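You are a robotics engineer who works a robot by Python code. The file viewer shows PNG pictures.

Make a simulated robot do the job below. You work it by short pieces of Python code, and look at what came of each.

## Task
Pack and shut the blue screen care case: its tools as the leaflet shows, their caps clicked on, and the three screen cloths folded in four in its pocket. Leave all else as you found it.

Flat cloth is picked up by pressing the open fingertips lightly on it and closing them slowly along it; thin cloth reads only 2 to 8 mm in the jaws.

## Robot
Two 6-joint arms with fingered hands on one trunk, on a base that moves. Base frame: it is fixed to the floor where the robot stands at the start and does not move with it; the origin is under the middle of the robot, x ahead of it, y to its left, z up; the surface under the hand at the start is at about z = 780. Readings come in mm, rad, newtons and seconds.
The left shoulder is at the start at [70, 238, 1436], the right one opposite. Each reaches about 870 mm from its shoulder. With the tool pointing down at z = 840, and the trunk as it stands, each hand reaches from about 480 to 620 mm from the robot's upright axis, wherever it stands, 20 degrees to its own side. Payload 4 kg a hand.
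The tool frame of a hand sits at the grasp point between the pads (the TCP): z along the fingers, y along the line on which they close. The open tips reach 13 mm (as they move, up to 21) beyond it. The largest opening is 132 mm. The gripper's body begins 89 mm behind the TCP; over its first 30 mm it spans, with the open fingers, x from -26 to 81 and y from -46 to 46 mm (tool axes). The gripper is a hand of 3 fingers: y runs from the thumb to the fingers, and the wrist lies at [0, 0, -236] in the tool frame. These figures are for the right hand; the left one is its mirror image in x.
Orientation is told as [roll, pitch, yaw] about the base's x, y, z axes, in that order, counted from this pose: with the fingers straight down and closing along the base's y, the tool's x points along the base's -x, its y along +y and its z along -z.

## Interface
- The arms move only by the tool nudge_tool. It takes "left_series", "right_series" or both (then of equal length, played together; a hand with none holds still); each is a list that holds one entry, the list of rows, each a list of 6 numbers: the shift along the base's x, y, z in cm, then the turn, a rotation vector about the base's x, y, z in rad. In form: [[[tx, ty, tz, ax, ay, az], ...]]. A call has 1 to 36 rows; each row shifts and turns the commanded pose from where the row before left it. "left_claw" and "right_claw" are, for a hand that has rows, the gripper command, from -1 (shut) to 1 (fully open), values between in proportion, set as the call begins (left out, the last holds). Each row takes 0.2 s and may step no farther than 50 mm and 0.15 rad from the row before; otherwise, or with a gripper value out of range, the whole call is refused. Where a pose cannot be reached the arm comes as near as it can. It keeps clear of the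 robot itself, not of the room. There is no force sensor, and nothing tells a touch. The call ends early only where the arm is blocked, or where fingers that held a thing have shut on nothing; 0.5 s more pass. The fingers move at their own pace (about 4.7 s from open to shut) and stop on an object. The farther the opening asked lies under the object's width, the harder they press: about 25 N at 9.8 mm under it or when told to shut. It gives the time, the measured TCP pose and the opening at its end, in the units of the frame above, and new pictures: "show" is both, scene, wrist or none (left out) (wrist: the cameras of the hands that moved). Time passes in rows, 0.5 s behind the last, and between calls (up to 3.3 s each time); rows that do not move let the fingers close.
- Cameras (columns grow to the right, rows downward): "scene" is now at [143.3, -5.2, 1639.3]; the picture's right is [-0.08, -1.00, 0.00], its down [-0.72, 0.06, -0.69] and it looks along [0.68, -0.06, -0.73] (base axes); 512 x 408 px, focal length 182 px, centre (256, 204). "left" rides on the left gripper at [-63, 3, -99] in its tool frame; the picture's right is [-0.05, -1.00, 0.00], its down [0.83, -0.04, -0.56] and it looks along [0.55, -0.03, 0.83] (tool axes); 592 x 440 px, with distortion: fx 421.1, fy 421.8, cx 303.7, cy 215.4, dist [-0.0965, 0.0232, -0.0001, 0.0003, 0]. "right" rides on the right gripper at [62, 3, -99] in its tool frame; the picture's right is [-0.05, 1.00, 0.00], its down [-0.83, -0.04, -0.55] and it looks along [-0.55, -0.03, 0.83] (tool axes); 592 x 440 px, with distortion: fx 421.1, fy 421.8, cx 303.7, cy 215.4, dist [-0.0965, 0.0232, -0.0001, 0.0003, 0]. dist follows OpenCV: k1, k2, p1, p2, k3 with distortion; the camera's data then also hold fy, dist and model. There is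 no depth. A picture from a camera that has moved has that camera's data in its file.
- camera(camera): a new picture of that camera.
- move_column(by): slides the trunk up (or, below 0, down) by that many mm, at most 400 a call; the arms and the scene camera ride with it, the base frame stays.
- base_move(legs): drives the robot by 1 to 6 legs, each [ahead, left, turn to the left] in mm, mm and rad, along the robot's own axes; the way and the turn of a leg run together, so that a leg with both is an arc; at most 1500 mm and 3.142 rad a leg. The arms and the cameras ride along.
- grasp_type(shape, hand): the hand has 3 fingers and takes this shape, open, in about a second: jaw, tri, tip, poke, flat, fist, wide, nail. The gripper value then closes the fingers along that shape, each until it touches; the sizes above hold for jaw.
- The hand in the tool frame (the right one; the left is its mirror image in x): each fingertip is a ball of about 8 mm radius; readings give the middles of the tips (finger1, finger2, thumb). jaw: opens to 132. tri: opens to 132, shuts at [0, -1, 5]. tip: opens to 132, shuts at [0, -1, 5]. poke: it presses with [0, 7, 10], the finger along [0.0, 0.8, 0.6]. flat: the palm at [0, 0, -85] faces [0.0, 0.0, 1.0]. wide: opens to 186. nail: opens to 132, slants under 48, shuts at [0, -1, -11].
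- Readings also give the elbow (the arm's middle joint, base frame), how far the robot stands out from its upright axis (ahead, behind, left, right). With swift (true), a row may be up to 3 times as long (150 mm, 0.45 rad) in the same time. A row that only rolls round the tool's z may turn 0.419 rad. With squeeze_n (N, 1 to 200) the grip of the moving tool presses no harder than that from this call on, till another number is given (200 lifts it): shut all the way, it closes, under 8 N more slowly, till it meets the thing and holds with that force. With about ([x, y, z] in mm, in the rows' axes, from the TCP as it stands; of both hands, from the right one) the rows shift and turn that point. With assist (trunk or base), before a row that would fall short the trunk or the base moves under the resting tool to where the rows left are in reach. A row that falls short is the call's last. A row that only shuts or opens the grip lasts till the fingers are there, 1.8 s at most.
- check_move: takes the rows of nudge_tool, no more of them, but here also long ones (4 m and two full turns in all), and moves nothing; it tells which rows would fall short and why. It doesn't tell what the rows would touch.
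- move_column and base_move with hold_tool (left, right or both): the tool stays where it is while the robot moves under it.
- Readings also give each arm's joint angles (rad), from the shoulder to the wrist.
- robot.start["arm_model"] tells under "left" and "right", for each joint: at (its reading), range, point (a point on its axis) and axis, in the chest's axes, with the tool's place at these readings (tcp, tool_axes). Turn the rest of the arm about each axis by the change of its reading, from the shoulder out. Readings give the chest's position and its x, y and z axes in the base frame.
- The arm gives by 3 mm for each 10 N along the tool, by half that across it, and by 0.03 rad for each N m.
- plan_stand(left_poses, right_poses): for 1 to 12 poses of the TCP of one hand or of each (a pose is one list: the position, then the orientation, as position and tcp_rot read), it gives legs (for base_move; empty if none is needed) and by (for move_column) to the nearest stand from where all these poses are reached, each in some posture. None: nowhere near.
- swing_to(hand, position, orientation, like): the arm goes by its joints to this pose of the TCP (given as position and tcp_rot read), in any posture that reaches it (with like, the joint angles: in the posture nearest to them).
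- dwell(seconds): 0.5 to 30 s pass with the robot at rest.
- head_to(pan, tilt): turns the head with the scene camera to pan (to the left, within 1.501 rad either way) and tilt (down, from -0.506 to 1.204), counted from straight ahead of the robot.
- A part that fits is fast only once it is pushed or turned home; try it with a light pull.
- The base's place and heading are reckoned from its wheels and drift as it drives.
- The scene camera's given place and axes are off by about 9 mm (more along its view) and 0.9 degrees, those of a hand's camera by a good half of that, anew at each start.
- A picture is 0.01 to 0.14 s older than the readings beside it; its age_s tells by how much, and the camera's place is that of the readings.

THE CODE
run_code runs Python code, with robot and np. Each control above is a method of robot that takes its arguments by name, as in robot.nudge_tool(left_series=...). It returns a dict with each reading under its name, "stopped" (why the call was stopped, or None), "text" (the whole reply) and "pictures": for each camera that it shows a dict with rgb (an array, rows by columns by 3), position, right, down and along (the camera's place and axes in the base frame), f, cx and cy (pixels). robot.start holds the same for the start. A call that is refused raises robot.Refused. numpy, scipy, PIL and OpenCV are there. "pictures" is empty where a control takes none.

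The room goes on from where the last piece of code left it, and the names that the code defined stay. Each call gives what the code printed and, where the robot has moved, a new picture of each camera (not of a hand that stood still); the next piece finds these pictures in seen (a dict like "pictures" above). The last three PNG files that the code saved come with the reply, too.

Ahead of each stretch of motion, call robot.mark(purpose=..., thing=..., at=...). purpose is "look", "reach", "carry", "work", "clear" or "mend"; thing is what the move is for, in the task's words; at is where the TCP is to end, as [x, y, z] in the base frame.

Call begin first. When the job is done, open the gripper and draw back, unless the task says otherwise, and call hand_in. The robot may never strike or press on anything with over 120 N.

Request:
begin()

```text
The code runs in /workdir/runs/start0.
clock: 0.0
left_position: [460.8, 450.1, 1116.8]
left_tcp_rot: [-0.002, 0.0, 0.0]
left_finger_gap: 131.8
left_shape: jaw
left_fingertips: [[-11.8, 74.6, 5.1], [11.8, 73.7, 5.3], [-0.2, -75.2, 4.0]]
left_joint angles: [0.305, 0.829, 0.0, 1.775, 0.89, -2.007, 1.737]
left_elbow: [164.0, 474.0, 1239.0]
right_position: [618.1, -59.1, 1064.8]
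right_tcp_rot: [0.0, 0.0, 0.0]
right_finger_gap: 131.8
right_shape: jaw
right_fingertips: [[11.5, 74.2, 5.6], [-12.5, 73.8, 4.8], [-0.1, -74.3, 3.9]]
right_joint angles: [0.813, -0.349, 0.0, 0.991, -0.244, -1.826, -1.375]
right_elbow: [309.0, -128.0, 1251.0]
trunk travel left (down, up): [-882.0, 58.0]
robot x, y, heading: [-2.1, 3.2, -0.0]
stands out: [660.0, 240.0, 550.0, 310.0]
chest position: [4.1, 2.0, 1435.7]
chest axes: [[1.0, 0.0, -0.0029], [0.0, 1.0, -0.0014], [0.0029, 0.0014, 1.0]]
head pan, tilt: [-0.086, 0.812]
at 0 s; pictures: scene, right, left
```

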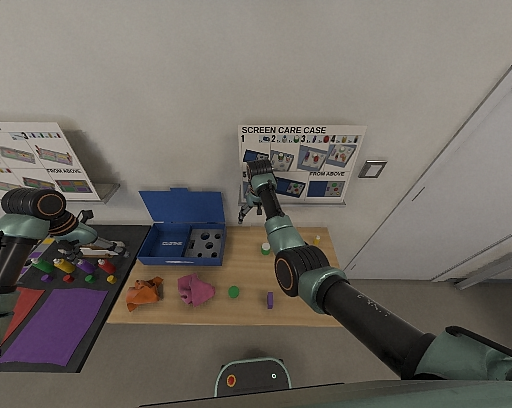

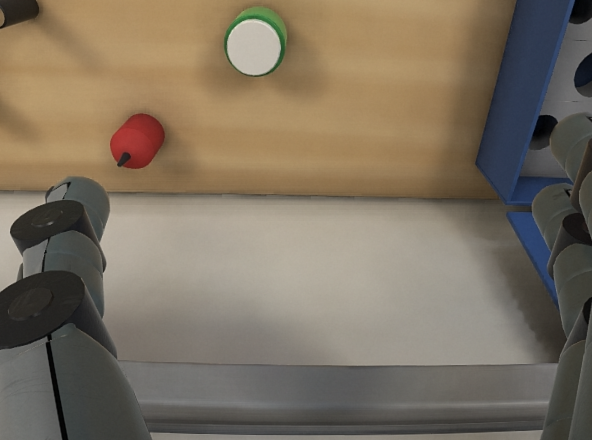

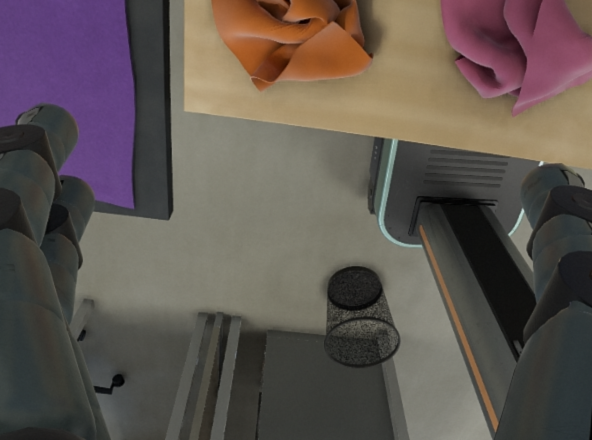

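```python
import numpy as np, cv2
from PIL import Image
s=robot.start
print(s.keys())
for k,v in s['pictures'].items():
    print(k,{a:(b if a!='rgb' else b.shape) for a,b in v.items()})
print(s['arm_model'])
im=s['pictures']['scene']['rgb']
def crop(im,x0,y0,x1,y1,sc,name):
    c=im[y0:y1,x0:x1]
    c=cv2.resize(c,None,fx=sc,fy=sc,interpolation=cv2.INTER_CUBIC)
    Image.fromarray(c).save(name)
crop(im,230,115,375,215,8,'a.png')
crop(im,100,175,350,335,5,'b.png')
crop(im,0,110,140,380,4,'c.png')
```

```text
dict_keys(['stopped', 'text', 'clock', 'left_position', 'left_tcp_rot', 'left_finger_gap', 'left_shape', 'left_fingertips', 'left_joint angles', 'left_elbow', 'right_position', 'right_tcp_rot', 'right_finger_gap', 'right_shape', 'right_fingertips', 'right_joint angles', 'right_elbow', 'trunk travel left (down, up)', 'robot x, y, heading', 'stands out', 'chest position', 'chest axes', 'head pan, tilt', 'pictures', 'arm_model'])
scene {'position': array([ 143.3,   -5.2, 1639.3]), 'right': array([-0.0846, -0.9964,  0.0016]), 'down': array([-0.7242,  0.0603, -0.687 ]), 'along': array([ 0.6844, -0.0593, -0.7267]), 'f': 181.6, 'cx': 256.0, 'cy': 204.0, 'age_s': 0.045, 'rgb': (408, 512, 3)}
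right {'position': array([ 555.2,  -55.2, 1163.5]), 'right': array([ 5.150e-02,  9.987e-01, -8.000e-04]), 'down': array([ 0.8302, -0.0424,  0.5558]), 'along': array([ 0.5551, -0.0294, -0.8313]), 'f': 421.1, 'cx': 303.7, 'cy': 215.4, 'fy': 421.8, 'dist': array([-0.0965,  0.0232, -0.0001,  0.0003,  0.    ]), 'model': 'radial', 'age_s': 0.029, 'rgb': (440, 592, 3)}
left {'position': array([ 523. ,  453.9, 1214.4]), 'right': array([ 0.0527, -0.9986,  0.0023]), 'down': array([-0.8312, -0.0425,  0.5544]), 'along': array([-0.5535, -0.0311, -0.8323]), 'f': 421.1, 'cx': 303.7, 'cy': 215.4, 'fy': 421.8, 'dist': array([-0.0965,  0.0232, -0.0001,  0.0003,  0.    ]), 'model': 'radial', 'age_s': 0.032, 'rgb': (440, 592, 3)}
{'left': {'at': [0.30526, 0.82921, 0.0, 1.7743, 0.88942, -2.00678, 1.73573], 'range': [[-1.15192, 2.96706], [-0.40143, 2.56563], [0.0, 0.0], [0.03491, 2.51327], [-2.86234, 2.86234], [-2.00713, 2.00713], [-3.00197, 3.00197]], 'point': [[65.9, 165.8, 0.9], [65.9, 235.6, 1.0], [85.6, 306.6, -60.8], [160.0, 472.3, -196.0], [261.8, 478.8, -169.9], [453.2, 446.7, -78.3], [453.4, 446.8, -133.3]], 'axis': [[0.0, -1.0, -0.0014], [0.9529, -0.0004, 0.3032], [0.0, 0.0, 0.0], [0.2236, -0.6745, -0.7036], [-0.8918, 0.1497, -0.4269], [-0.1646, -0.9864, -0.002], [-0.0053, -0.0012, 1.0]], 'slides': [False, False, False, False, False, False, False], 'tcp': [454.4, 447.0, -314.6], 'tool_axes': [[-1.0, 0.0004, -0.0053], [0.0004, 1.0, 0.0012], [0.0053, 0.0012, -1.0]]}, 'right': {'at': [0.81332, -0.34837, 0.0, 0.99187, -0.24452, -1.82631, -1.37567], 'range': [[-1.15192, 2.96706], [-0.40143, 2.56563], [0.0, 0.0], [0.03491, 2.51327], [-2.86234, 2.86234], [-2.00713, 2.00713], [-3.00197, 3.00197]], 'point': [[65.9, -169.9, 0.4], [65.9, -239.7, 0.3], [131.7, -206.8, -61.6], [305.9, -130.0, -184.1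], [407.5, -102.6, -186.2], [610.9, -62.6, -130.8], [611.2, -62.5, -185.8]], 'axis': [[0.0, -1.0, -0.0014], [-0.685, 0.001, -0.7285], [0.0, 0.0, 0.0], [0.2487, -0.9396, -0.2352], [0.948, 0.1864, 0.2578], [0.1933, -0.9811, -0.0013], [0.0049, 0.0022, -1.0]], 'slides': [False, False, False, False, False, False, False], 'tcp': [612.0, -62.1, -367.2], 'tool_axes': [[-1.0, 0.0006, -0.0049], [0.0006, 1.0, 0.0022], [0.0049, 0.0022, -1.0]]}}
at 0 s; pictures: a.png, b.png, c.png
```

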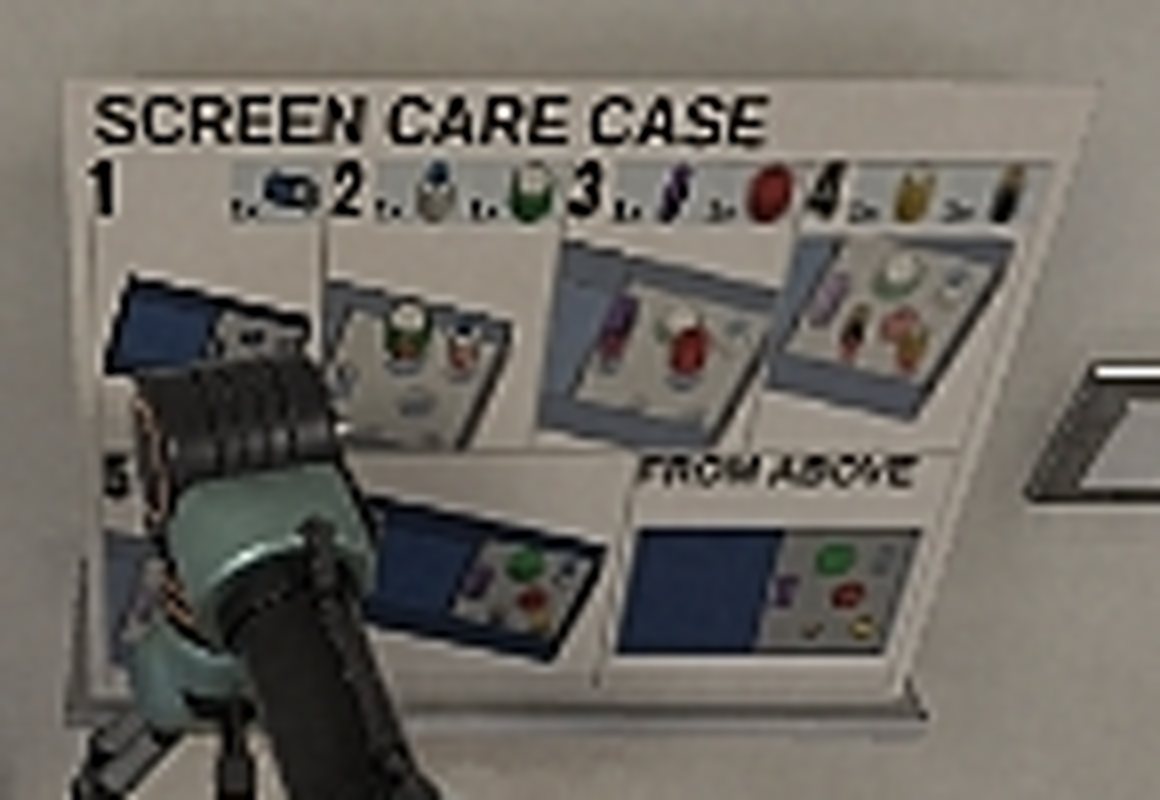

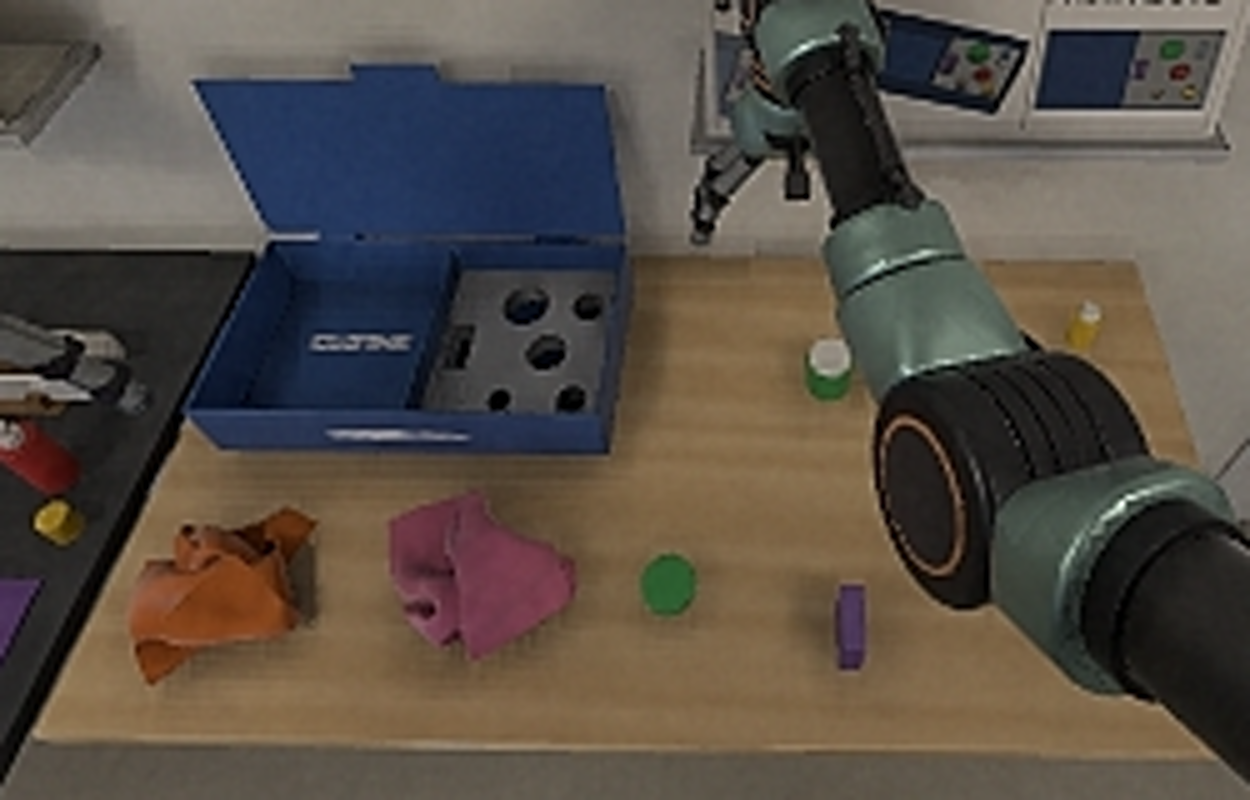

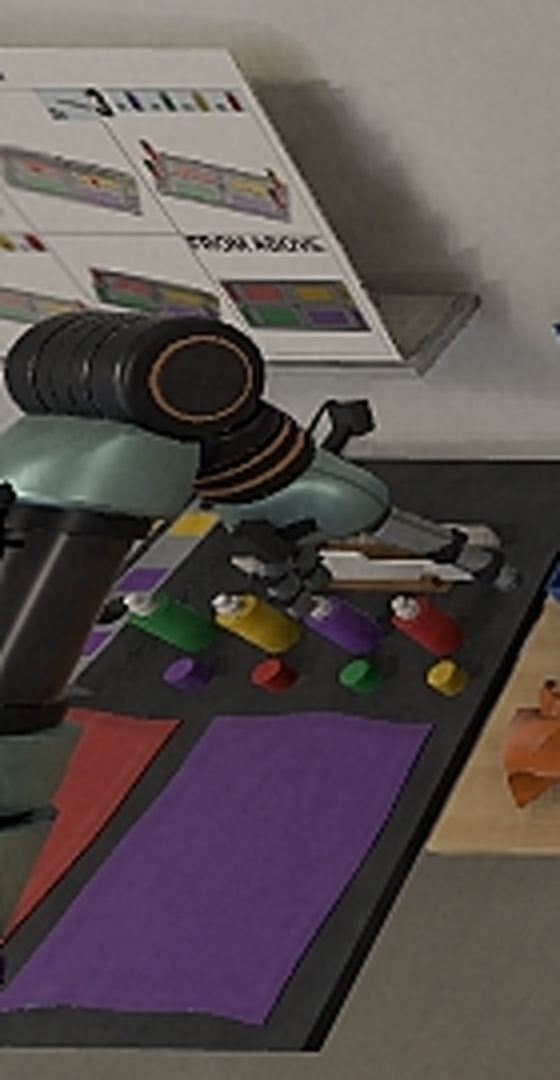

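```python
from scipy.spatial.transform import Rotation as Rot
def ray(p,u,v):
    if 'dist' in p and p.get('dist') is not None:
        K=np.array([[p['f'],0,p['cx']],[0,p['fy'],p['cy']],[0,0,1.]])
        x,y=cv2.undistortPoints(np.array([[[u,v]]],float),K,np.array(p['dist'],float))[0,0]
    else:
        x=(u-p['cx'])/p['f'];y=(v-p['cy'])/p['f']
    d=np.array(p['right'])*x+np.array(p['down'])*y+np.array(p['along'])
    return np.array(p['position'],float),d
def bp(p,u,v,z=780):
    o,d=ray(p,u,v);t=(z-o[2])/d[2];return o+t*d
def proj(p,P):
    P=np.atleast_2d(np.array(P,float))-np.array(p['position'])
    c=np.stack([P@p['right'],P@p['down'],P@p['along']],1)
    x=c[:,0]/c[:,2];y=c[:,1]/c[:,2]
    if 'dist' in p and p.get('dist') is not None:
        k1,k2,p1,p2,k3=p['dist'];r2=x*x+y*y;f=1+k1*r2+k2*r2*r2+k3*r2**3
        x,y=x*f+2*p1*x*y+p2*(r2+2*x*x),y*f+p1*(r2+2*y*y)+2*p2*x*y
        return np.stack([x*p['f']+p['cx'],y*p['fy']+p['cy']],1)
    return np.stack([x*p['f']+p['cx'],y*p['f']+p['cy']],1)
def tri(obs):
    A=np.zeros((3,3));b=np.zeros(3);R=[]
    for p,u,v in obs:
        o,d=ray(p,u,v);d=d/np.linalg.norm(d);M=np.eye(3)-np.outer(d,d);A+=M;b+=M@o;R.append((o,M))
    X=np.linalg.solve(A,b);return X,[round(float(np.linalg.norm(M@(X-o))),1) for o,M in R]
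np.set_printoptions(precision=1,suppress=True)
S0=s['pictures']['scene'];R0=s['pictures']['right'];L0=s['pictures']['left']
def b5(u,v,z=780): return bp(S0,100+(u+.5)/5-.5,175+(v+.5)/5-.5,z)
for n,(u,v) in dict(tFL=(35,740),tFR=(1210,757),tBR=(1137,262),tBL=(255,255),caseFL=(222,449),caseFR=(608,454),orange=(220,590),pink=(480,575),gcap=(668,588),purple=(850,650),green=(828,385),yellow=(1080,338)).items():
    print(n,b5(u,v))
print(bp(R0,255,35),bp(R0,140,135),bp(R0,300,195),bp(L0,185,110),bp(L0,590,168))
print(tri([(S0,100+830/5,175+355/5),(R0,253,47)]))
print(tri([(S0,100+35/5,175+740/5),(L0,185,110)]))
print(tri([(S0,100+152/5,175+683/5),(L0,258,88)]))
```

```text
tFL [348.5 578.9 780. ]
tFR [ 257.6 -358.7  780. ]
tBR [ 734.7 -471.5  780. ]
tBL [830.6 553.5 780. ]
caseFL [588.8 511.8 780. ]
caseFR [551.6 131.  780. ]
orange [453.3 469.2 780. ]
pink [446.8 240.5 780. ]
gcap [421.4  71.8 780. ]
purple [358.2 -83.2 780. ]
green [608.  -94.3 780. ]
yellow [ 641.  -373.9  780. ]
[ 622.1 -101.2  780. ] [ 707.8 -225.4  780. ] [785.1 -71.3 780. ] [363.2 572.2 780. ] [320.1  97.1 780. ]
(array([ 627.5, -100.5,  802.4]), [0.6, 0.6])
(array([353.3, 581.8, 763.5]), [5.8, 5.8])
(array([385.2, 497.8, 774.3]), [4.9, 4.9])
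at 0 s; pictures: none, as the robot has not moved
```

```python
RD=np.diag([-1.,1,-1])
def Rm(rpy): return Rot.from_euler('xyz',rpy).as_matrix()@RD
def rpy(R): return Rot.from_matrix(R@RD.T).as_euler('xyz')
ST={'last':s}
def pose(h): 
    r=ST['last']; return np.array(r[h+'_position'],float),Rm(r[h+'_tcp_rot'])
CMD={h:pose(h) for h in('left','right')}
def seg(p0,R0_,p1,R1,n):
    rv=Rot.from_matrix(R1@R0_.T).as_rotvec()
    return [list(np.r_[(np.array(p1)-p0)/10/n,rv/n]) for i in range(n)]
def nrows(p0,R0_,p1,R1,step=40,ast=0.13):
    a=np.linalg.norm(Rot.from_matrix(R1@R0_.T).as_rotvec())
    return max(1,int(np.ceil(max(np.linalg.norm(np.array(p1)-p0)/step,a/ast)-1e-6)))
def rows_for(h,wps,step=40):
    p,R=CMD[h];rows=[]
    for w in wps:
        p1=np.array(w[0],float);R1=R if w[1] is None else (Rm(w[1]) if np.ndim(w[1])==1 else w[1])
        n=nrows(p,R,p1,R1,w[2] if len(w)>2 else step)
        rows+=seg(p,R,p1,R1,n);p,R=p1,R1
    return rows,(p,R)
def chk(h,wps):
    rows,_=rows_for(h,wps,400)
    r=robot.check_move(**{h+'_series':[[[float(x) for x in q] for q in rows]]})
    return r['text']
print(chk('right',[([470,-300,1180],[0,-0.85,0])]))
print(chk('right',[([450,-330,1160],[0,-0.8,0])]))
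```

```text
right hand would fall short: row 1, 2, 3, 4, 5, 6, 7 (row 1: the arm would meet the robot's body; short by 37.0 mm and 0.105 rad; the last pose is in reach with the trunk moved by 50.0 mm; with assist the robot looks for a place from which the rows are in reach)
right fingertips at the last pose, as now bent (base frame): [[464.0, -227.0, 1169.0], [480.0, -227.0, 1187.0], [471.0, -376.0, 1179.0]]
right hand would fall short: row 1, 2, 3, 4, 5, 6, 7 (row 1: the arm would meet the robot's body; short by 40.0 mm and 0.105 rad; the last pose is in reach with the trunk moved by 50.0 mm; with assist the robot looks for a place from which the rows are in reach)
right fingertips at the last pose, as now bent (base frame): [[444.0, -257.0, 1149.0], [461.0, -257.0, 1166.0], [452.0, -406.0, 1158.0]]
at 0 s; pictures: scene
```

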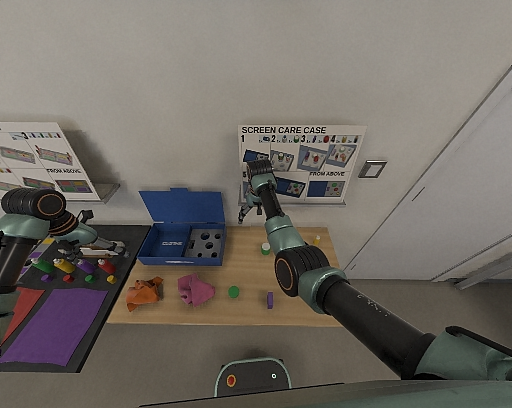

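```python
from scipy.optimize import least_squares
AM=s['arm_model'];JI=[0,1,3,4,5,6]
def chest(r=None):
    r=r or ST['last'];return np.array(r['chest position'],float),np.array(r['chest axes'],float).T
def rotm(a,t):
    a=np.array(a,float);a/=np.linalg.norm(a);K=np.array([[0,-a[2],a[1]],[a[2],0,-a[0]],[-a[1],a[0],0]]);return np.eye(3)+np.sin(t)*K+(1-np.cos(t))*K@K
def fk(h,q,ch=None):
    m=AM[h];R=np.eye(3);t=np.zeros(3);pts={}
    for i in JI:
        pts[i]=R@np.array(m['point'][i])+t
        Ri=rotm(m['axis'][i],q[i]-m['at'][i]);pi=np.array(m['point'][i])
        t=R@(pi-Ri@pi)+t;R=R@Ri
    c,C=ch or chest()
    return c+C@(R@np.array(m['tcp'])+t),C@R@np.array(m['tool_axes']).T,{k:c+C@v for k,v in pts.items()}
def ik(h,p,R,q0=None,ch=None):
    m=AM[h];q0=np.array(q0 if q0 is not None else ST['last'][h+'_joint angles'],float)
    lo=np.array([m['range'][i][0] for i in JI]);hi=np.array([m['range'][i][1] for i in JI])
    def f(x):
        q=np.zeros(7);q[JI]=x;P,Rr,_=fk(h,q,ch);return np.r_[P-p,200*Rot.from_matrix(Rr@R.T).as_rotvec()]
    r=least_squares(f,np.clip(q0[JI],lo+1e-4,hi-1e-4),bounds=(lo,hi),max_nfev=60)
    q=np.zeros(7);q[JI]=r.x;return q,np.linalg.norm(r.fun)
np.set_printoptions(precision=2,suppress=True)
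for h in('left','right'):
    print(fk(h,s[h+'_joint angles']))
for p,o in [([470,-300,1180],[0,-0.85,0]),([500,-300,1130],[0,-0.8,0]),([550,-300,1130],[0,-0.8,0]),([520,-350,1100],[0,-0.9,0]),([450,-300,1050],[0,-1.0,0]),([450,-300,1050],[0,0,0]),([450,-300,800],[0,0,0]),([650,-300,800],[0,0,0])]:
    q,e=ik('right',np.array(p),Rm(o));print(p,o,q,round(e,1),fk('right',q)[2][3])
```

```text
(array([ 457.49,  448.23, 1119.15]), array([[-1., -0.,  0.],
       [-0.,  1., -0.],
       [-0., -0., -1.]]), {0: array([  70.  ,  167.8 , 1436.18]), 1: array([  70.  ,  237.6 , 1436.18]), 3: array([ 163.5 ,  473.98, 1238.5 ]), 4: array([ 265.37,  480.46, 1264.32]), 5: array([ 457.  ,  448.39, 1355.45]), 6: array([ 457.03,  448.38, 1300.45])})
(array([ 614.72,  -60.05, 1066.45]), array([[-1.,  0.,  0.],
       [ 0.,  1.,  0.],
       [-0.,  0., -1.]]), {0: array([  70.  , -167.9 , 1436.15]), 1: array([  70.  , -237.7 , 1436.14]), 3: array([ 309.36, -128.07, 1250.87]), 4: array([ 410.93, -100.6 , 1248.32]), 5: array([ 614.53,  -60.4 , 1302.85]), 6: array([ 614.62,  -60.34, 1247.85])})
[470, -300, 1180] [0, -0.85, 0] [-0.2   0.87  0.    2.51  0.41 -1.32 -0.88] 1.6 [  58.09 -481.91 1226.72]
[500, -300, 1130] [0, -0.8, 0] [-0.13  0.53  0.    2.34  0.32 -1.35 -1.2 ] 0.0 [  62.63 -401.01 1158.81]
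[550, -300, 1130] [0, -0.8, 0] [ 0.03  0.39  0.    2.18  0.28 -1.38 -1.35] 0.0 [ 109.94 -359.32 1140.76]
[520, -350, 1100] [0, -0.9, 0] [-0.26  0.77  0.    2.19  0.35 -0.96 -1.05] 0.0 [  40.76 -460.48 1205.6 ]
[450, -300, 1050] [0, -1.0, 0] [-0.55  0.46  0.    2.27  0.01 -0.72 -1.12] 0.0 [ -55.23 -381.02 1176.5 ]
[450, -300, 1050] [0, 0, 0] [ 0.15  0.35  0.    1.97  0.44 -2.01 -1.4 ] 20.8 [ 145.77 -348.95 1143.71]
[450, -300, 800] [0, 0, 0] [ 0.15  0.14  0.    1.22  0.14 -1.38 -1.62] 0.0 [ 146.86 -281.44 1126.6 ]
[650, -300, 800] [0, 0, 0] [ 0.84  0.09  0.    0.19  0.07 -0.87 -1.67] 50.8 [ 327.47 -265.32 1244.87]
at 0 s; pictures: none, as the robot has not moved
```

```python
w=[([605,-170,1075],[0,-0.1,0]),([550,-270,1110],[0,-0.5,-0.05]),([480,-300,1150],[0,-0.88,-0.08])]
print(chk('right',w))
```

```text
every row is in reach
right fingertips at the last pose, as now bent (base frame): [[481.0, -227.0, 1139.0], [496.0, -228.0, 1157.0], [476.0, -376.0, 1149.0]]
at 0 s; pictures: scene
```

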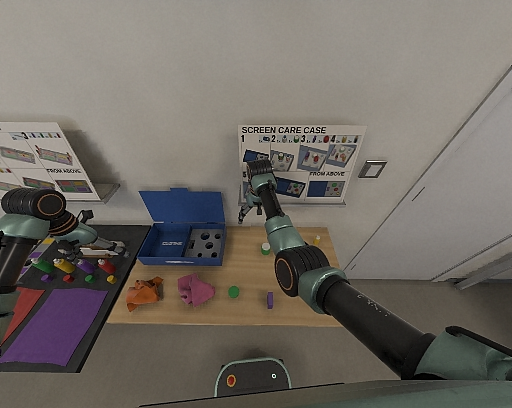

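```python
def fl(rows): return [[[float(x) for x in q] for q in rows]]
def rep(r):
    ST['last']=r
    for h in('left','right'):
        if h+'_position' in r: print(h,r[h+'_position'],r[h+'_tcp_rot'],'gap',r[h+'_finger_gap'],end=' | ')
    print('t',r.get('clock'),'stopped',r.get('stopped'))
def go(h,wps,claw=None,step=40,pad=0,**kw):
    rows,end=rows_for(h,wps,step)
    rows+=[[0]*6]*pad
    a={h+'_series':fl(rows)}
    if claw is not None:a[h+'_claw']=float(claw)
    r=robot.nudge_tool(**a,**kw);rep(r)
    CMD[h]=end if not r['stopped'] else pose(h)
    return r
robot.mark(purpose='look',thing='leaflet',at=[480,-300,1150])
r=go('right',w,show='both')
print(r['text'])
P1=r['pictures']
crop(cv2.rotate(P1['right']['rgb'],cv2.ROTATE_180),0,0,592,440,2.5,'a.png')
crop(P1['scene']['rgb'],100,175,360,335,5,'b.png')
```

```text
left [460.5, 449.1, 1117.1] [-0.002, 0.002, 0.0] gap 131.8 | right [480.1, -300.8, 1150.8] [0.003, -0.878, -0.082] gap 131.8 | t 2.6 stopped None
clock: 2.6
left_position: [460.5, 449.1, 1117.1]
left_tcp_rot: [-0.002, 0.002, 0.0]
left_finger_gap: 131.8
left_shape: jaw
left_fingertips: [[-11.8, 74.6, 5.1], [11.8, 73.7, 5.3], [-0.2, -75.2, 4.0]]
left_joint angles: [0.311, 0.822, 0.0, 1.765, 0.881, -2.011, 1.728]
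left_elbow: [165.0, 472.0, 1238.0]
right_position: [480.1, -300.8, 1150.8]
right_tcp_rot: [0.003, -0.878, -0.082]
right_finger_gap: 131.8
right_shape: jaw
right_fingertips: [[11.5, 74.2, 5.6], [-12.5, 73.8, 4.8], [-0.1, -74.3, 3.9]]
right_joint angles: [-0.225, 0.55, 0.0, 2.464, 0.19, -1.335, -1.068]
right_elbow: [38.0, -405.0, 1163.0]
right joints allow a turn about the tool's z of: [4.014, -1.92]
trunk travel left (down, up): [-882.0, 58.0]
robot x, y, heading: [-2.1, 3.2, -0.0]
stands out: [550.0, 240.0, 540.0, 480.0]
chest position: [2.3, 0.2, 1435.7]
chest axes: [[1.0, 0.0001, -0.0016], [-0.0001, 1.0, -0.0002], [0.0016, 0.0002, 1.0]]
head pan, tilt: [-0.086, 0.812]
at 3 s; pictures: scene, right, a.png, b.png
```

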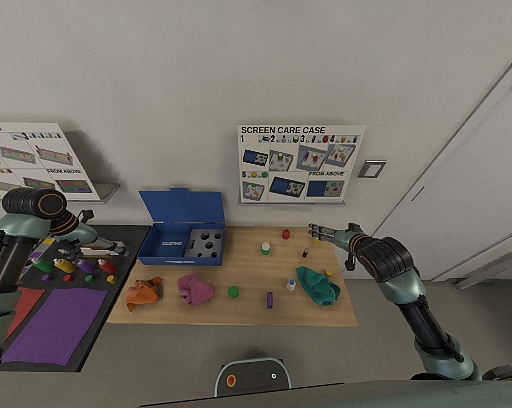

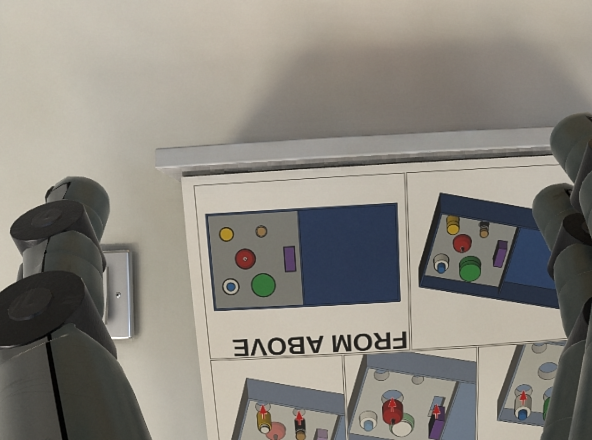

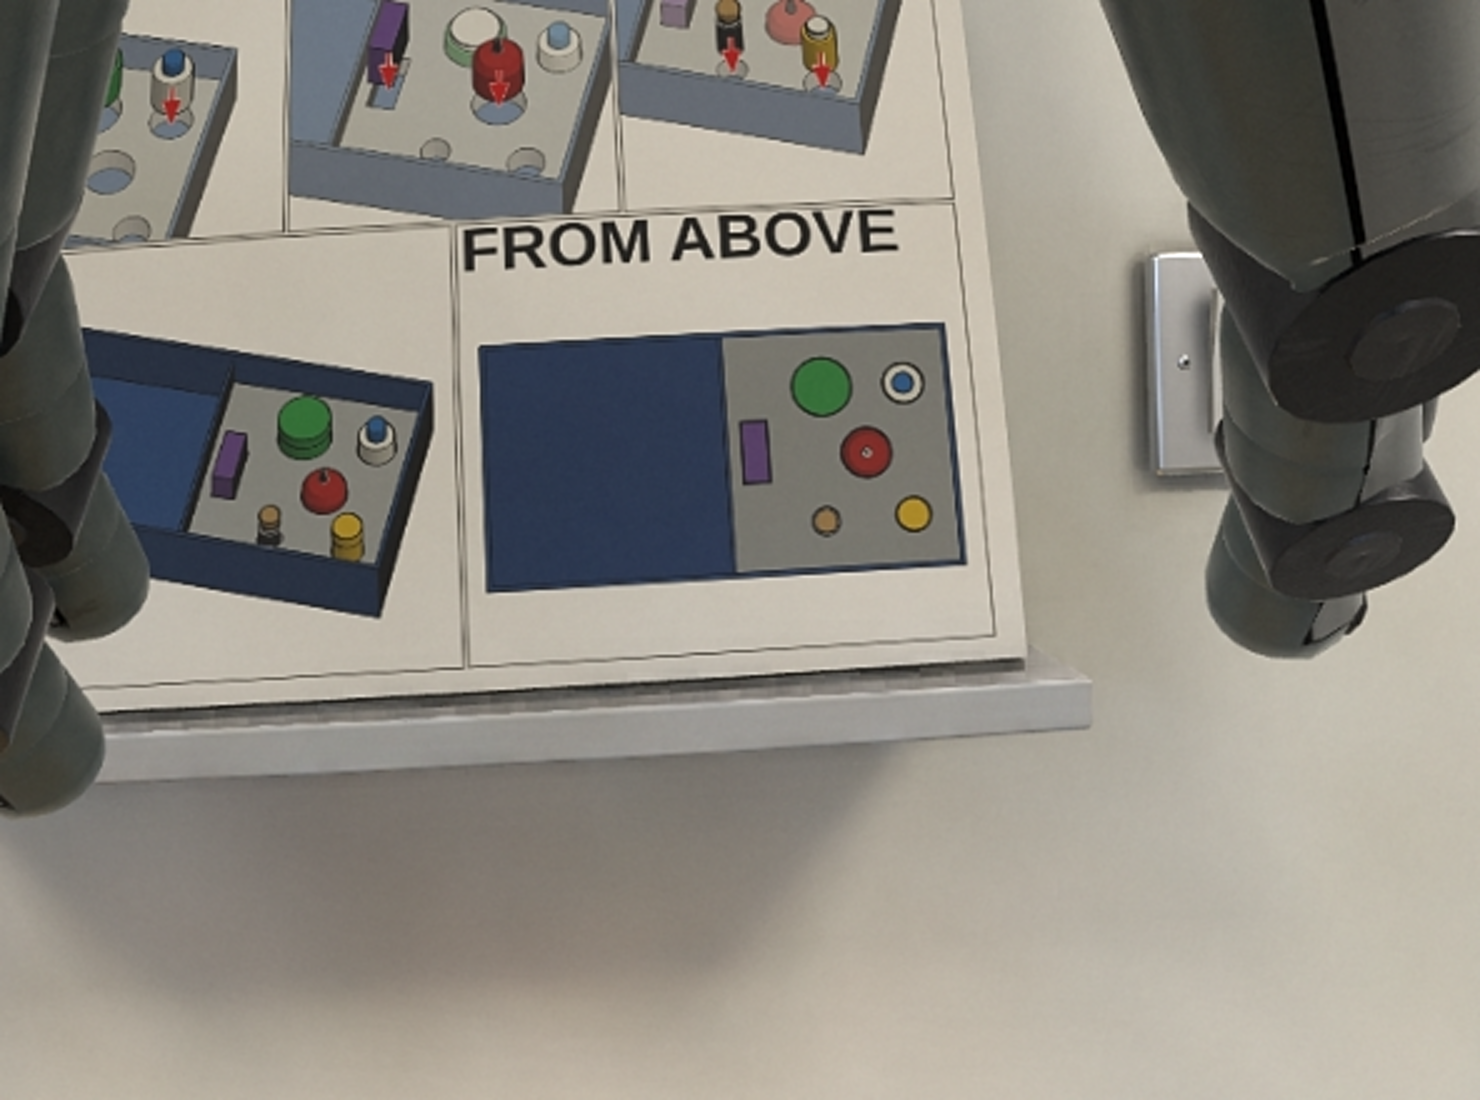

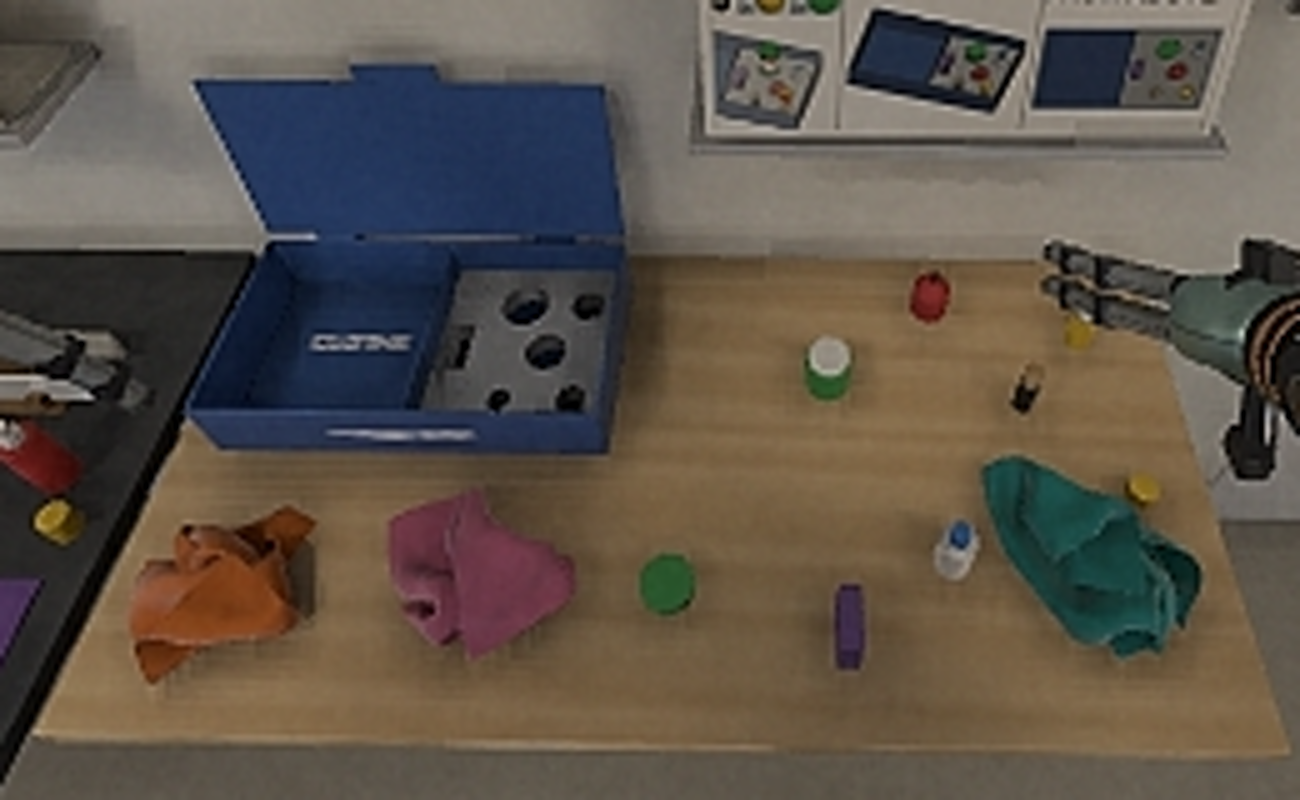

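```python
def avg(cam,n=6):
    ps=[robot.camera(camera=cam) for i in range(n)]
    p=dict(ps[-1]['pictures'][cam]);p['rgb']=np.mean([q['pictures'][cam]['rgb'].astype(float) for q in ps],0).round().astype(np.uint8);return p
S1=avg('scene')
crop(S1['rgb'],235,120,370,210,9,'a.png')
crop(S1['rgb'],220,220,360,330,9,'b.png')
crop(S1['rgb'],115,180,245,325,8,'c.png')
print({k:v for k,v in S1.items() if k!='rgb'})
```

```text
{'position': array([ 141.2,   -7.3, 1639.5]), 'right': array([-0.08, -1.  ,  0.  ]), 'down': array([-0.72,  0.06, -0.69]), 'along': array([ 0.69, -0.06, -0.73]), 'f': 181.6, 'cx': 256.0, 'cy': 204.0, 'age_s': 0.013}
at 3 s; pictures: a.png, b.png, c.png
```

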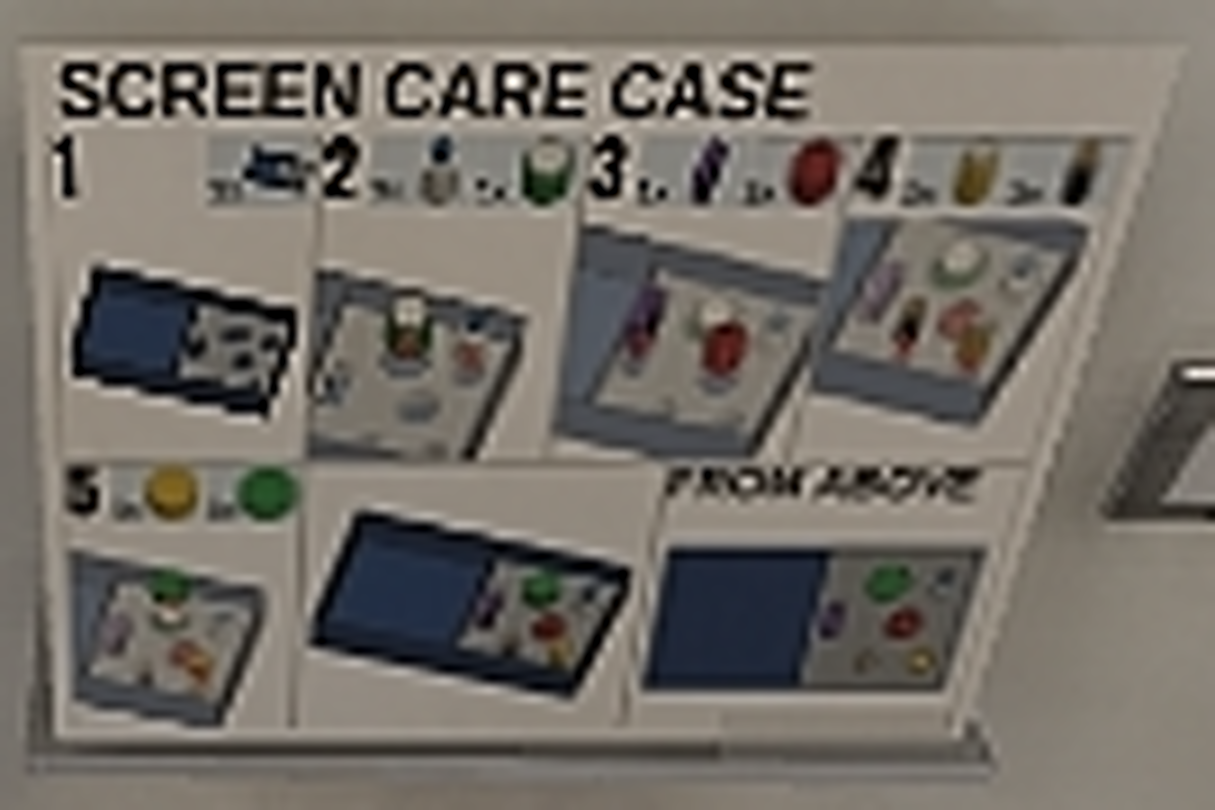

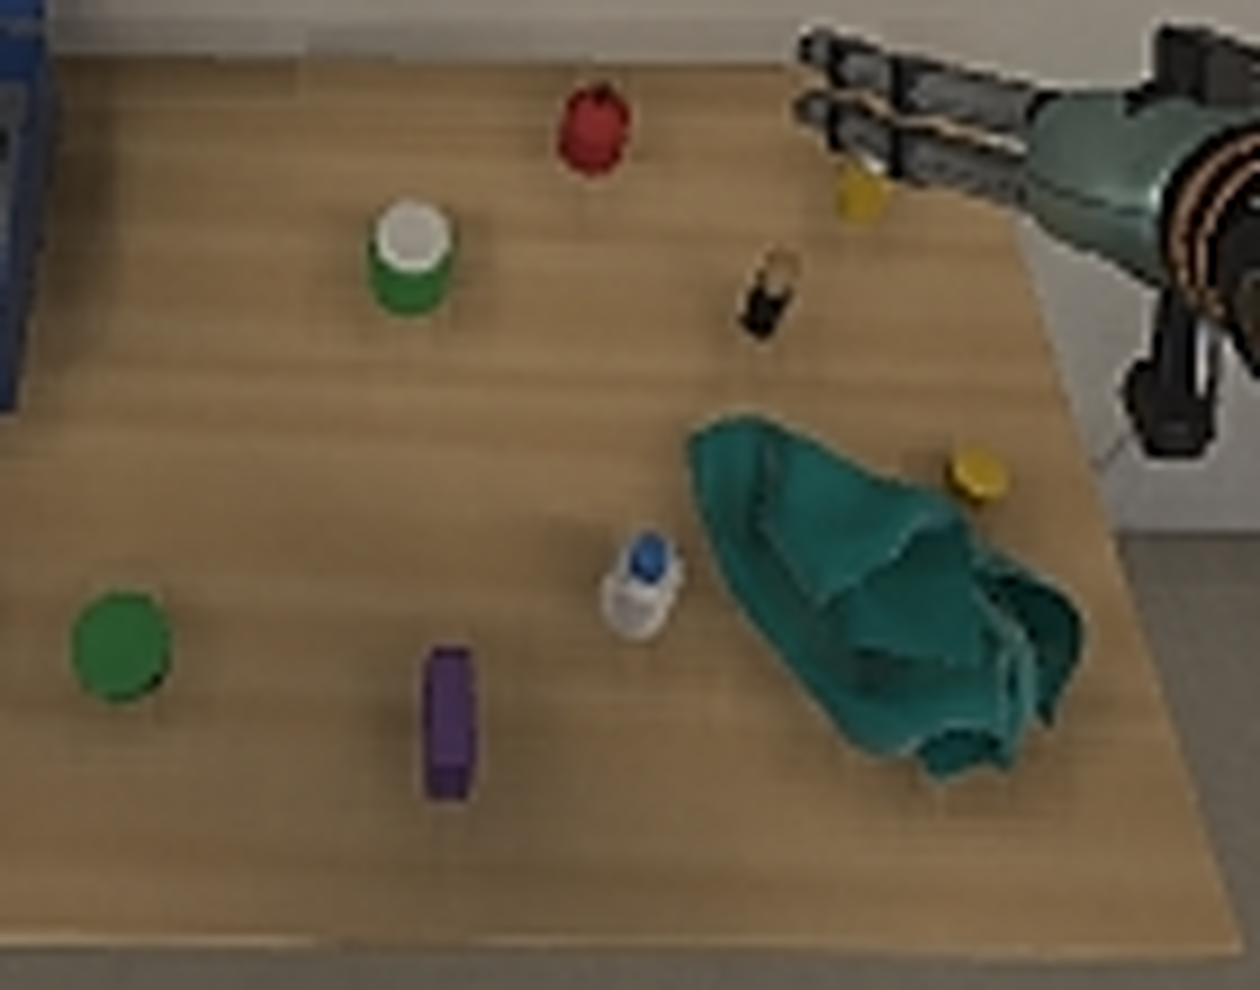

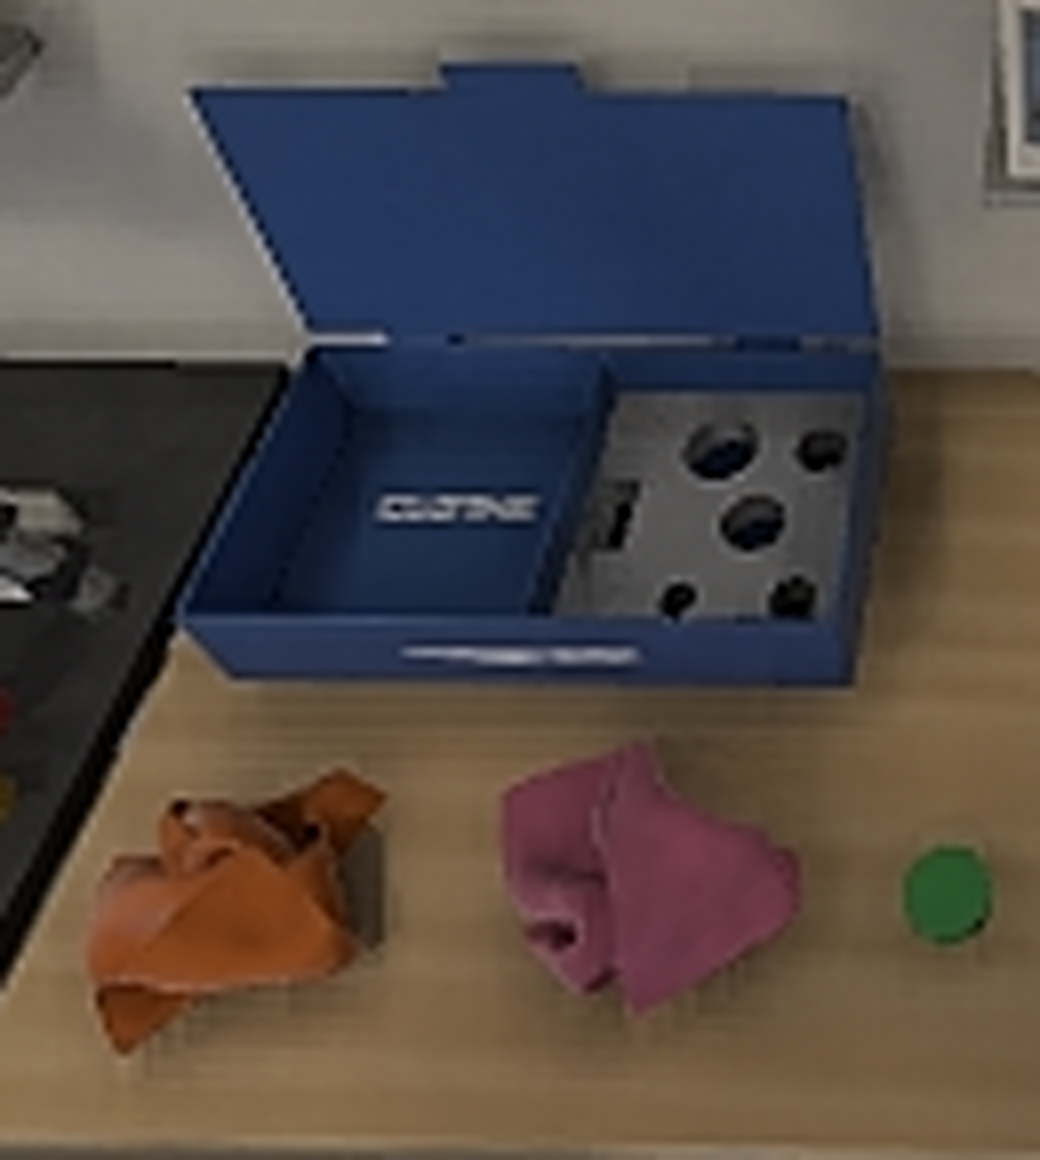

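```python
def cb(p,x0,y0,sc): return lambda u,v,z=780: bp(p,x0+(u+.5)/sc-.5,y0+(v+.5)/sc-.5,z)
B=cb(S1,220,220,9);C=cb(S1,115,180,8)
for n,a in dict(spray=(635,610,780),spraytop=(650,548,840),green=(408,285,780),greentop=(412,235,825),purpleF=(448,798,780),purpleT=(448,650,830),red=(592,148,780),yellow=(860,205,780),brush=(758,325,780),ycap=(980,470,795),gcap=(122,642,795),tFR=(1240,950,780)).items(): print(n,B(*a))
for n,a in dict(FLb=(232,678,780),FRb=(853,686,780),FLt=(180,615,855),FRt=(845,622,855),BLt=(307,348,855),BRt=(882,352,855),hg=(721,449,820),hs=(821,450,820),hr=(752,522,820),hb=(678,598,820),hy=(793,598,820),hp=(615,515,820),lidL=(190,90,1060),lidR=(847,97,1060)).items(): print(n,C(*a))
for z in (200,300,400): print(z,bp(S1,255,358,z),bp(L0,455,205,z),bp(L0,405,245,z))
```

```text
spray [ 419.75 -186.73  780.  ]
spraytop [ 427.95 -187.52  840.  ]
green [609.63 -93.92 780.  ]
greentop [615.88 -95.31 825.  ]
purpleF [343.67 -81.23 780.  ]
purpleT [393.22 -85.26 830.  ]
red [ 693.4  -218.84  780.  ]
yellow [ 639.65 -372.16  780.  ]
brush [ 567.71 -289.97  780.  ]
ycap [ 469.24 -379.47  795.  ]
gcap [421.26  69.96 795.  ]
tFR [ 254.24 -423.5   780.  ]
FLb [589.08 513.99 780.  ]
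FRb [551.4  130.25 780.  ]
FLt [592.36 511.85 855.  ]
FRt [555.17 124.71 855.  ]
BLt [787.19 497.44 855.  ]
BRt [751.01 109.78 855.  ]
hg [705.91 219.28 820.  ]
hs [699.49 152.79 820.  ]
hr [648.24 193.45 820.  ]
hb [598.35 233.81 820.  ]
hy [592.38 163.29 820.  ]
hp [660.84 281.71 820.  ]
lidL [ 820.49  492.36 1060.  ]
lidR [ 781.75  105.88 1060.  ]
200 [220.8  -8.4 200. ] [-93.35 -17.99 200.  ] [-244.17  101.01  200.  ]
300 [215.27  -8.32 300.  ] [-32.59  28.53 300.  ] [-168.54  135.8   300.  ]
400 [209.74  -8.25 400.  ] [ 28.17  75.05 400.  ] [-92.91 170.59 400.  ]
at 3 s; pictures: none, as the robot has not moved
```

```python
picks=dict(spray=(422,-187),green=(615,-96),purple=(368,-83),red=(697,-221),yellow=(640,-372),brush=(568,-290),ycap=(469,-380),gcap=(421,70))
holes=dict(spray=(700,153),green=(706,219),red=(648,193),brush=(598,234),yellow=(592,163),purple=(661,282))
def chest_at(bx,by,th,dz):
    return np.array([bx+5*np.cos(th),by+5*np.sin(th),1435.7+dz]),Rot.from_euler('z',th).as_matrix()
def ikq(h,p,yaw,ch):
    th=np.arctan2(ch[1][1,0],ch[1][0,0])
    best=None
    for q0 in ([0.5,0.1,0,1.4,0,-1.8,-1.5 if h=='right' else 1.5],):
        q,e=ik(h,np.array(p,float),Rm([0,0,yaw]),q0,ch)
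    return q,e
# reach map in the robot's own frame
for dz in (0,-100,-200):
  for z in (800,920):
    print('dz',dz,'z',z)
    for x in range(700,250,-50):
        row=''
        for y in range(200,-751,-50):
            q,e=ikq('right',(x,y,z),0,chest_at(0,0,0,dz))
            row+=('#' if e<1 else '.')
        print(x,row)
```

```text
dz 0 z 800
700 ....................
650 ....................
600 ....................
550 ......######........
500 ....##########......
450 .....###########....
400 ......###########...
350 ......############..
300 .......###########..
dz 0 z 920
700 ....................
650 ....................
600 .....#########......
550 .....###########....
500 ......###########...
450 .......###########..
400 .......############.
350 .......############.
300 ........############
dz -100 z 800
700 ....................
650 ....................
600 .....########.......
550 .....##########.....
500 ......###########...
450 ......############..
400 .......###########..
350 .......############.
300 ........############
dz -100 z 920
700 ....................
650 .....########.......
600 .....###########....
550 ......###########...
500 .......#..########..
450 ...........########.
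400 ...........#########
350 ...........###....##
300 ..........##.......#
dz -200 z 800
700 ....................
650 ......#######.......
600 .....##########.....
550 ......###########...
500 .......###########..
450 .......##.#########.
400 ..........##########
350 ..........#####..###
300 ........#.###......#
dz -200 z 920
700 ........###.........
650 ....###########.....
600 .............###....
550 ..............####..
500 ..............#####.
450 .............######.
400 ............##...###
350 ...........#.......#
300 ....................
at 3 s; pictures: none, as the robot has not moved
```

```python
def wrist_sol(h,W,ch):
    # analytic-ish: joints 0,1,3 for wrist position
    m=AM[h]
    def f(x):
        q=np.zeros(7);q[[0,1,3]]=x;q[4:]=m['at'][4:];return fk(h,q,ch)[2][5]-W
    r=least_squares(f,[0.4,0.1,1.3],max_nfev=25);return r.x,np.linalg.norm(r.fun)
T=[(p[0],p[1],z) for p in picks.values() for z in(800,915)]+[(p[0],p[1],z) for p in holes.values() for z in(825,925)]
def evalstand(bx,by,th,dz,verbose=False):
    ch=chest_at(bx,by,th,dz);mg=[]
    for t in T:
        q,e=ikq('right',t,th-0.3,ch)
        m=min(q[1]+0.3,2.0-abs(q[5]),(q[3]-0.25)/2,2.45-q[3])-e/50
        mg.append(m)
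        if verbose: print(t,q,round(e,1),fk('right',q,ch)[2][3].round())
    return min(mg)
import time;t0=time.time()
for c in [(80,170,0.35,-60),(90,190,0.45,-50),(100,200,0.4,-50),(60,190,0.55,-60),(110,210,0.3,-40)]:
    print(c,evalstand(*c),time.time()-t0)
```

```text
(80, 170, 0.35, -60) -0.7962677086613404 0.42473483085632324
(90, 190, 0.45, -50) -1.187972871235611 0.8537614345550537
(100, 200, 0.4, -50) -1.1084099310984594 1.3232691287994385
(60, 190, 0.55, -60) -1.5663672766831696 1.8291292190551758
(110, 210, 0.3, -40) -0.6548448462735919 2.290062189102173
at 3 s; pictures: none, as the robot has not moved
```

```python
print(evalstand(110,210,0.3,-40,True))
from scipy.optimize import minimize
r=minimize(lambda x:-evalstand(x[0]*100,x[1]*100,x[2]/3,x[3]*100),[1.5,1.7,0.9,-0.5],method='Nelder-Mead',options=dict(maxfev=80,initial_simplex=np.array([1.5,1.7,0.9,-0.5])+np.vstack([np.zeros(4),0.3*np.eye(4)])))
print(r.x,r.fun)
```

```text
(422, -187, 800) [-0.86  0.99  0.    1.8   0.81 -0.86 -1.01] 0.0 [ 220. -288. 1259.]
(422, -187, 915) [-1.06  1.57  0.    2.09  0.87 -0.88 -0.42] 50.7 [ 357. -300. 1369.]
(615, -96, 800) [-0.05  0.53  0.    1.41  0.54 -1.39 -1.35] 0.0 [ 313. -147. 1118.]
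(615, -96, 915) [-0.11  0.77  0.    1.76  0.76 -1.6  -1.14] 0.0 [ 319. -209. 1164.]
(368, -83, 800) [-0.84  0.59  0.    2.02  0.42 -1.13 -1.  ] 0.0 [ 131. -221. 1196.]
(368, -83, 915) [-1.15  1.43  0.    2.4   0.52 -0.99 -0.17] 8.1 [ 315. -310. 1350.]
(697, -221, 800) [ 0.35  0.64  0.    0.72  0.64 -1.23 -1.77] 0.0 [ 417. -146. 1166.]
(697, -221, 915) [ 0.17  0.85  0.    1.21  0.83 -1.5  -1.54] 0.0 [ 383. -208. 1193.]
(640, -372, 800) [ 0.49  0.82  0.    0.19  0.84 -1.01 -2.25] 8.0 [ 442. -183. 1216.]
(640, -372, 915) [-0.02  1.1   0.    0.94  1.19 -1.29 -1.85] 0.0 [ 359. -263. 1250.]
(568, -290, 800) [-0.28  0.92  0.    1.17  1.06 -1.07 -1.63] 0.0 [ 300. -249. 1201.]
(568, -290, 915) [-0.82  1.57  0.    1.49  1.67 -0.79 -1.4 ] 11.0 [ 363. -298. 1374.]
(469, -380, 800) [-0.69  1.1   0.    1.13  1.5  -0.77 -1.85] 0.0 [ 268. -291. 1265.]
(469, -380, 915) [-1.12  1.57  0.    1.15  2.29 -0.76 -2.09] 47.3 [ 356. -300. 1369.]
(421, 70, 800) [-0.5  -0.06  0.    1.96 -0.05 -1.46 -1.29] 0.0 [ 123.  -17. 1100.]
(421, 70, 915) [-0.51 -0.11  0.    2.33 -0.1  -1.82 -1.35] 0.0 [ 116.   -2. 1102.]
(700, 153, 825) [ 0.44 -0.02  0.    1.04 -0.02 -1.48 -1.26] 0.0 [ 404.   57. 1119.]
(700, 153, 925) [ 0.43 -0.03  0.    1.37 -0.03 -1.8  -1.27] 0.0 [ 401.   58. 1118.]
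(706, 219, 825) [ 0.57 -0.13  0.    0.82 -0.11 -1.4  -1.18] 0.0 [ 425.  100. 1145.]
(706, 219, 925) [ 0.53 -0.16  0.    1.2  -0.14 -1.74 -1.21] 0.0 [ 411.  105. 1138.]
(648, 193, 825) [ 0.3  -0.14  0.    1.22 -0.14 -1.53 -1.22] 0.0 [ 354.   82. 1103.]
(648, 193, 925) [ 0.31 -0.18  0.    1.53 -0.18 -1.84 -1.26] 0.0 [ 352.   94. 1105.]
(598, 234, 825) [ 0.19 -0.28  0.    1.33 -0.28 -1.54 -1.21] 0.0 [ 307.  114. 1100.]
(598, 234, 925) [ 0.2  -0.36  0.    1.63 -0.37 -1.83 -1.29] 0.0 [ 301.  138. 1109.]
(592, 163, 825) [ 0.09 -0.14  0.    1.5  -0.14 -1.6  -1.26] 0.0 [ 292.   63. 1083.]
(592, 163, 925) [ 0.12 -0.18  0.    1.78 -0.2  -1.9  -1.31] 0.0 [ 296.   79. 1087.]
(661, 282, 825) [ 0.5  -0.27  0.    0.88 -0.24 -1.41 -1.1 ] 0.0 [ 391.  136. 1140.]
(661, 282, 925) [ 0.46 -0.33  0.    1.25 -0.3  -1.73 -1.17] 0.0 [ 374.  150. 1139.]
-0.6548448462735919
[1.13 1.58 0.98 0.04] 0.11283423140449218
at 3 s; pictures: none, as the robot has not moved
```

```python
w=[([420,-270,1040],[0,-0.4,-0.09]),([370,-200,945],[0,0,-0.096])]
print(chk('right',w+[([422,-187,830],None)]))
```

```text
every row is in reach
right fingertips at the last pose, as now bent (base frame): [[416.0, -113.0, 826.0], [439.0, -116.0, 826.0], [413.0, -263.0, 827.0]]
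at 3 s; pictures: scene
```

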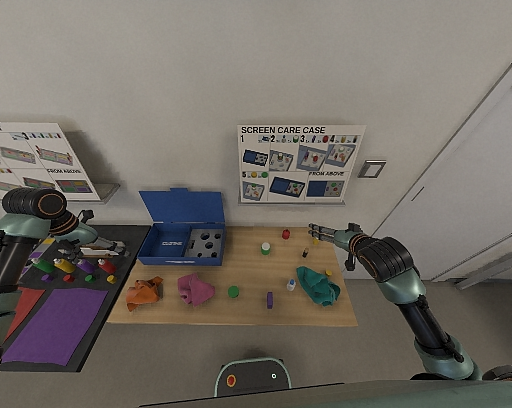

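```python
robot.mark(purpose='reach',thing='spray bottle',at=[422,-187,830])
r=go('right',w)
V={}
V[1]=avg('right',3)
def show(p,name='a.png',sc=2.5,box=None,rot=True,marks=None):
    im=p['rgb']
    x0,y0,x1,y1=box or (0,0,im.shape[1],im.shape[0])
    c=cv2.resize(im[y0:y1,x0:x1],None,fx=sc,fy=sc,interpolation=cv2.INTER_CUBIC).copy()
    if marks is not None:
        for M in marks:
            uv=(proj(p,M)-[x0,y0]+.5)*sc-.5
            if len(uv)==1: cv2.drawMarker(c,tuple(int(round(a)) for a in uv[0]),(0,255,255),cv2.MARKER_CROSS,10,1)
            else: cv2.polylines(c,[np.round(uv*16).astype(np.int32)],False,(0,255,255),1,cv2.LINE_AA,4)
    Image.fromarray(c).save(name)
show(V[1],sc=2)
print(V[1]['position'])
```

```text
left [460.4, 450.3, 1116.5] [-0.003, 0.002, 0.0] gap 131.8 | right [369.0, -201.3, 945.9] [-0.002, 0.004, -0.096] gap 131.8 | t 5.3 stopped None
[ 307.1 -191.5 1044.9]
at 5 s; pictures: scene, right, a.png
```

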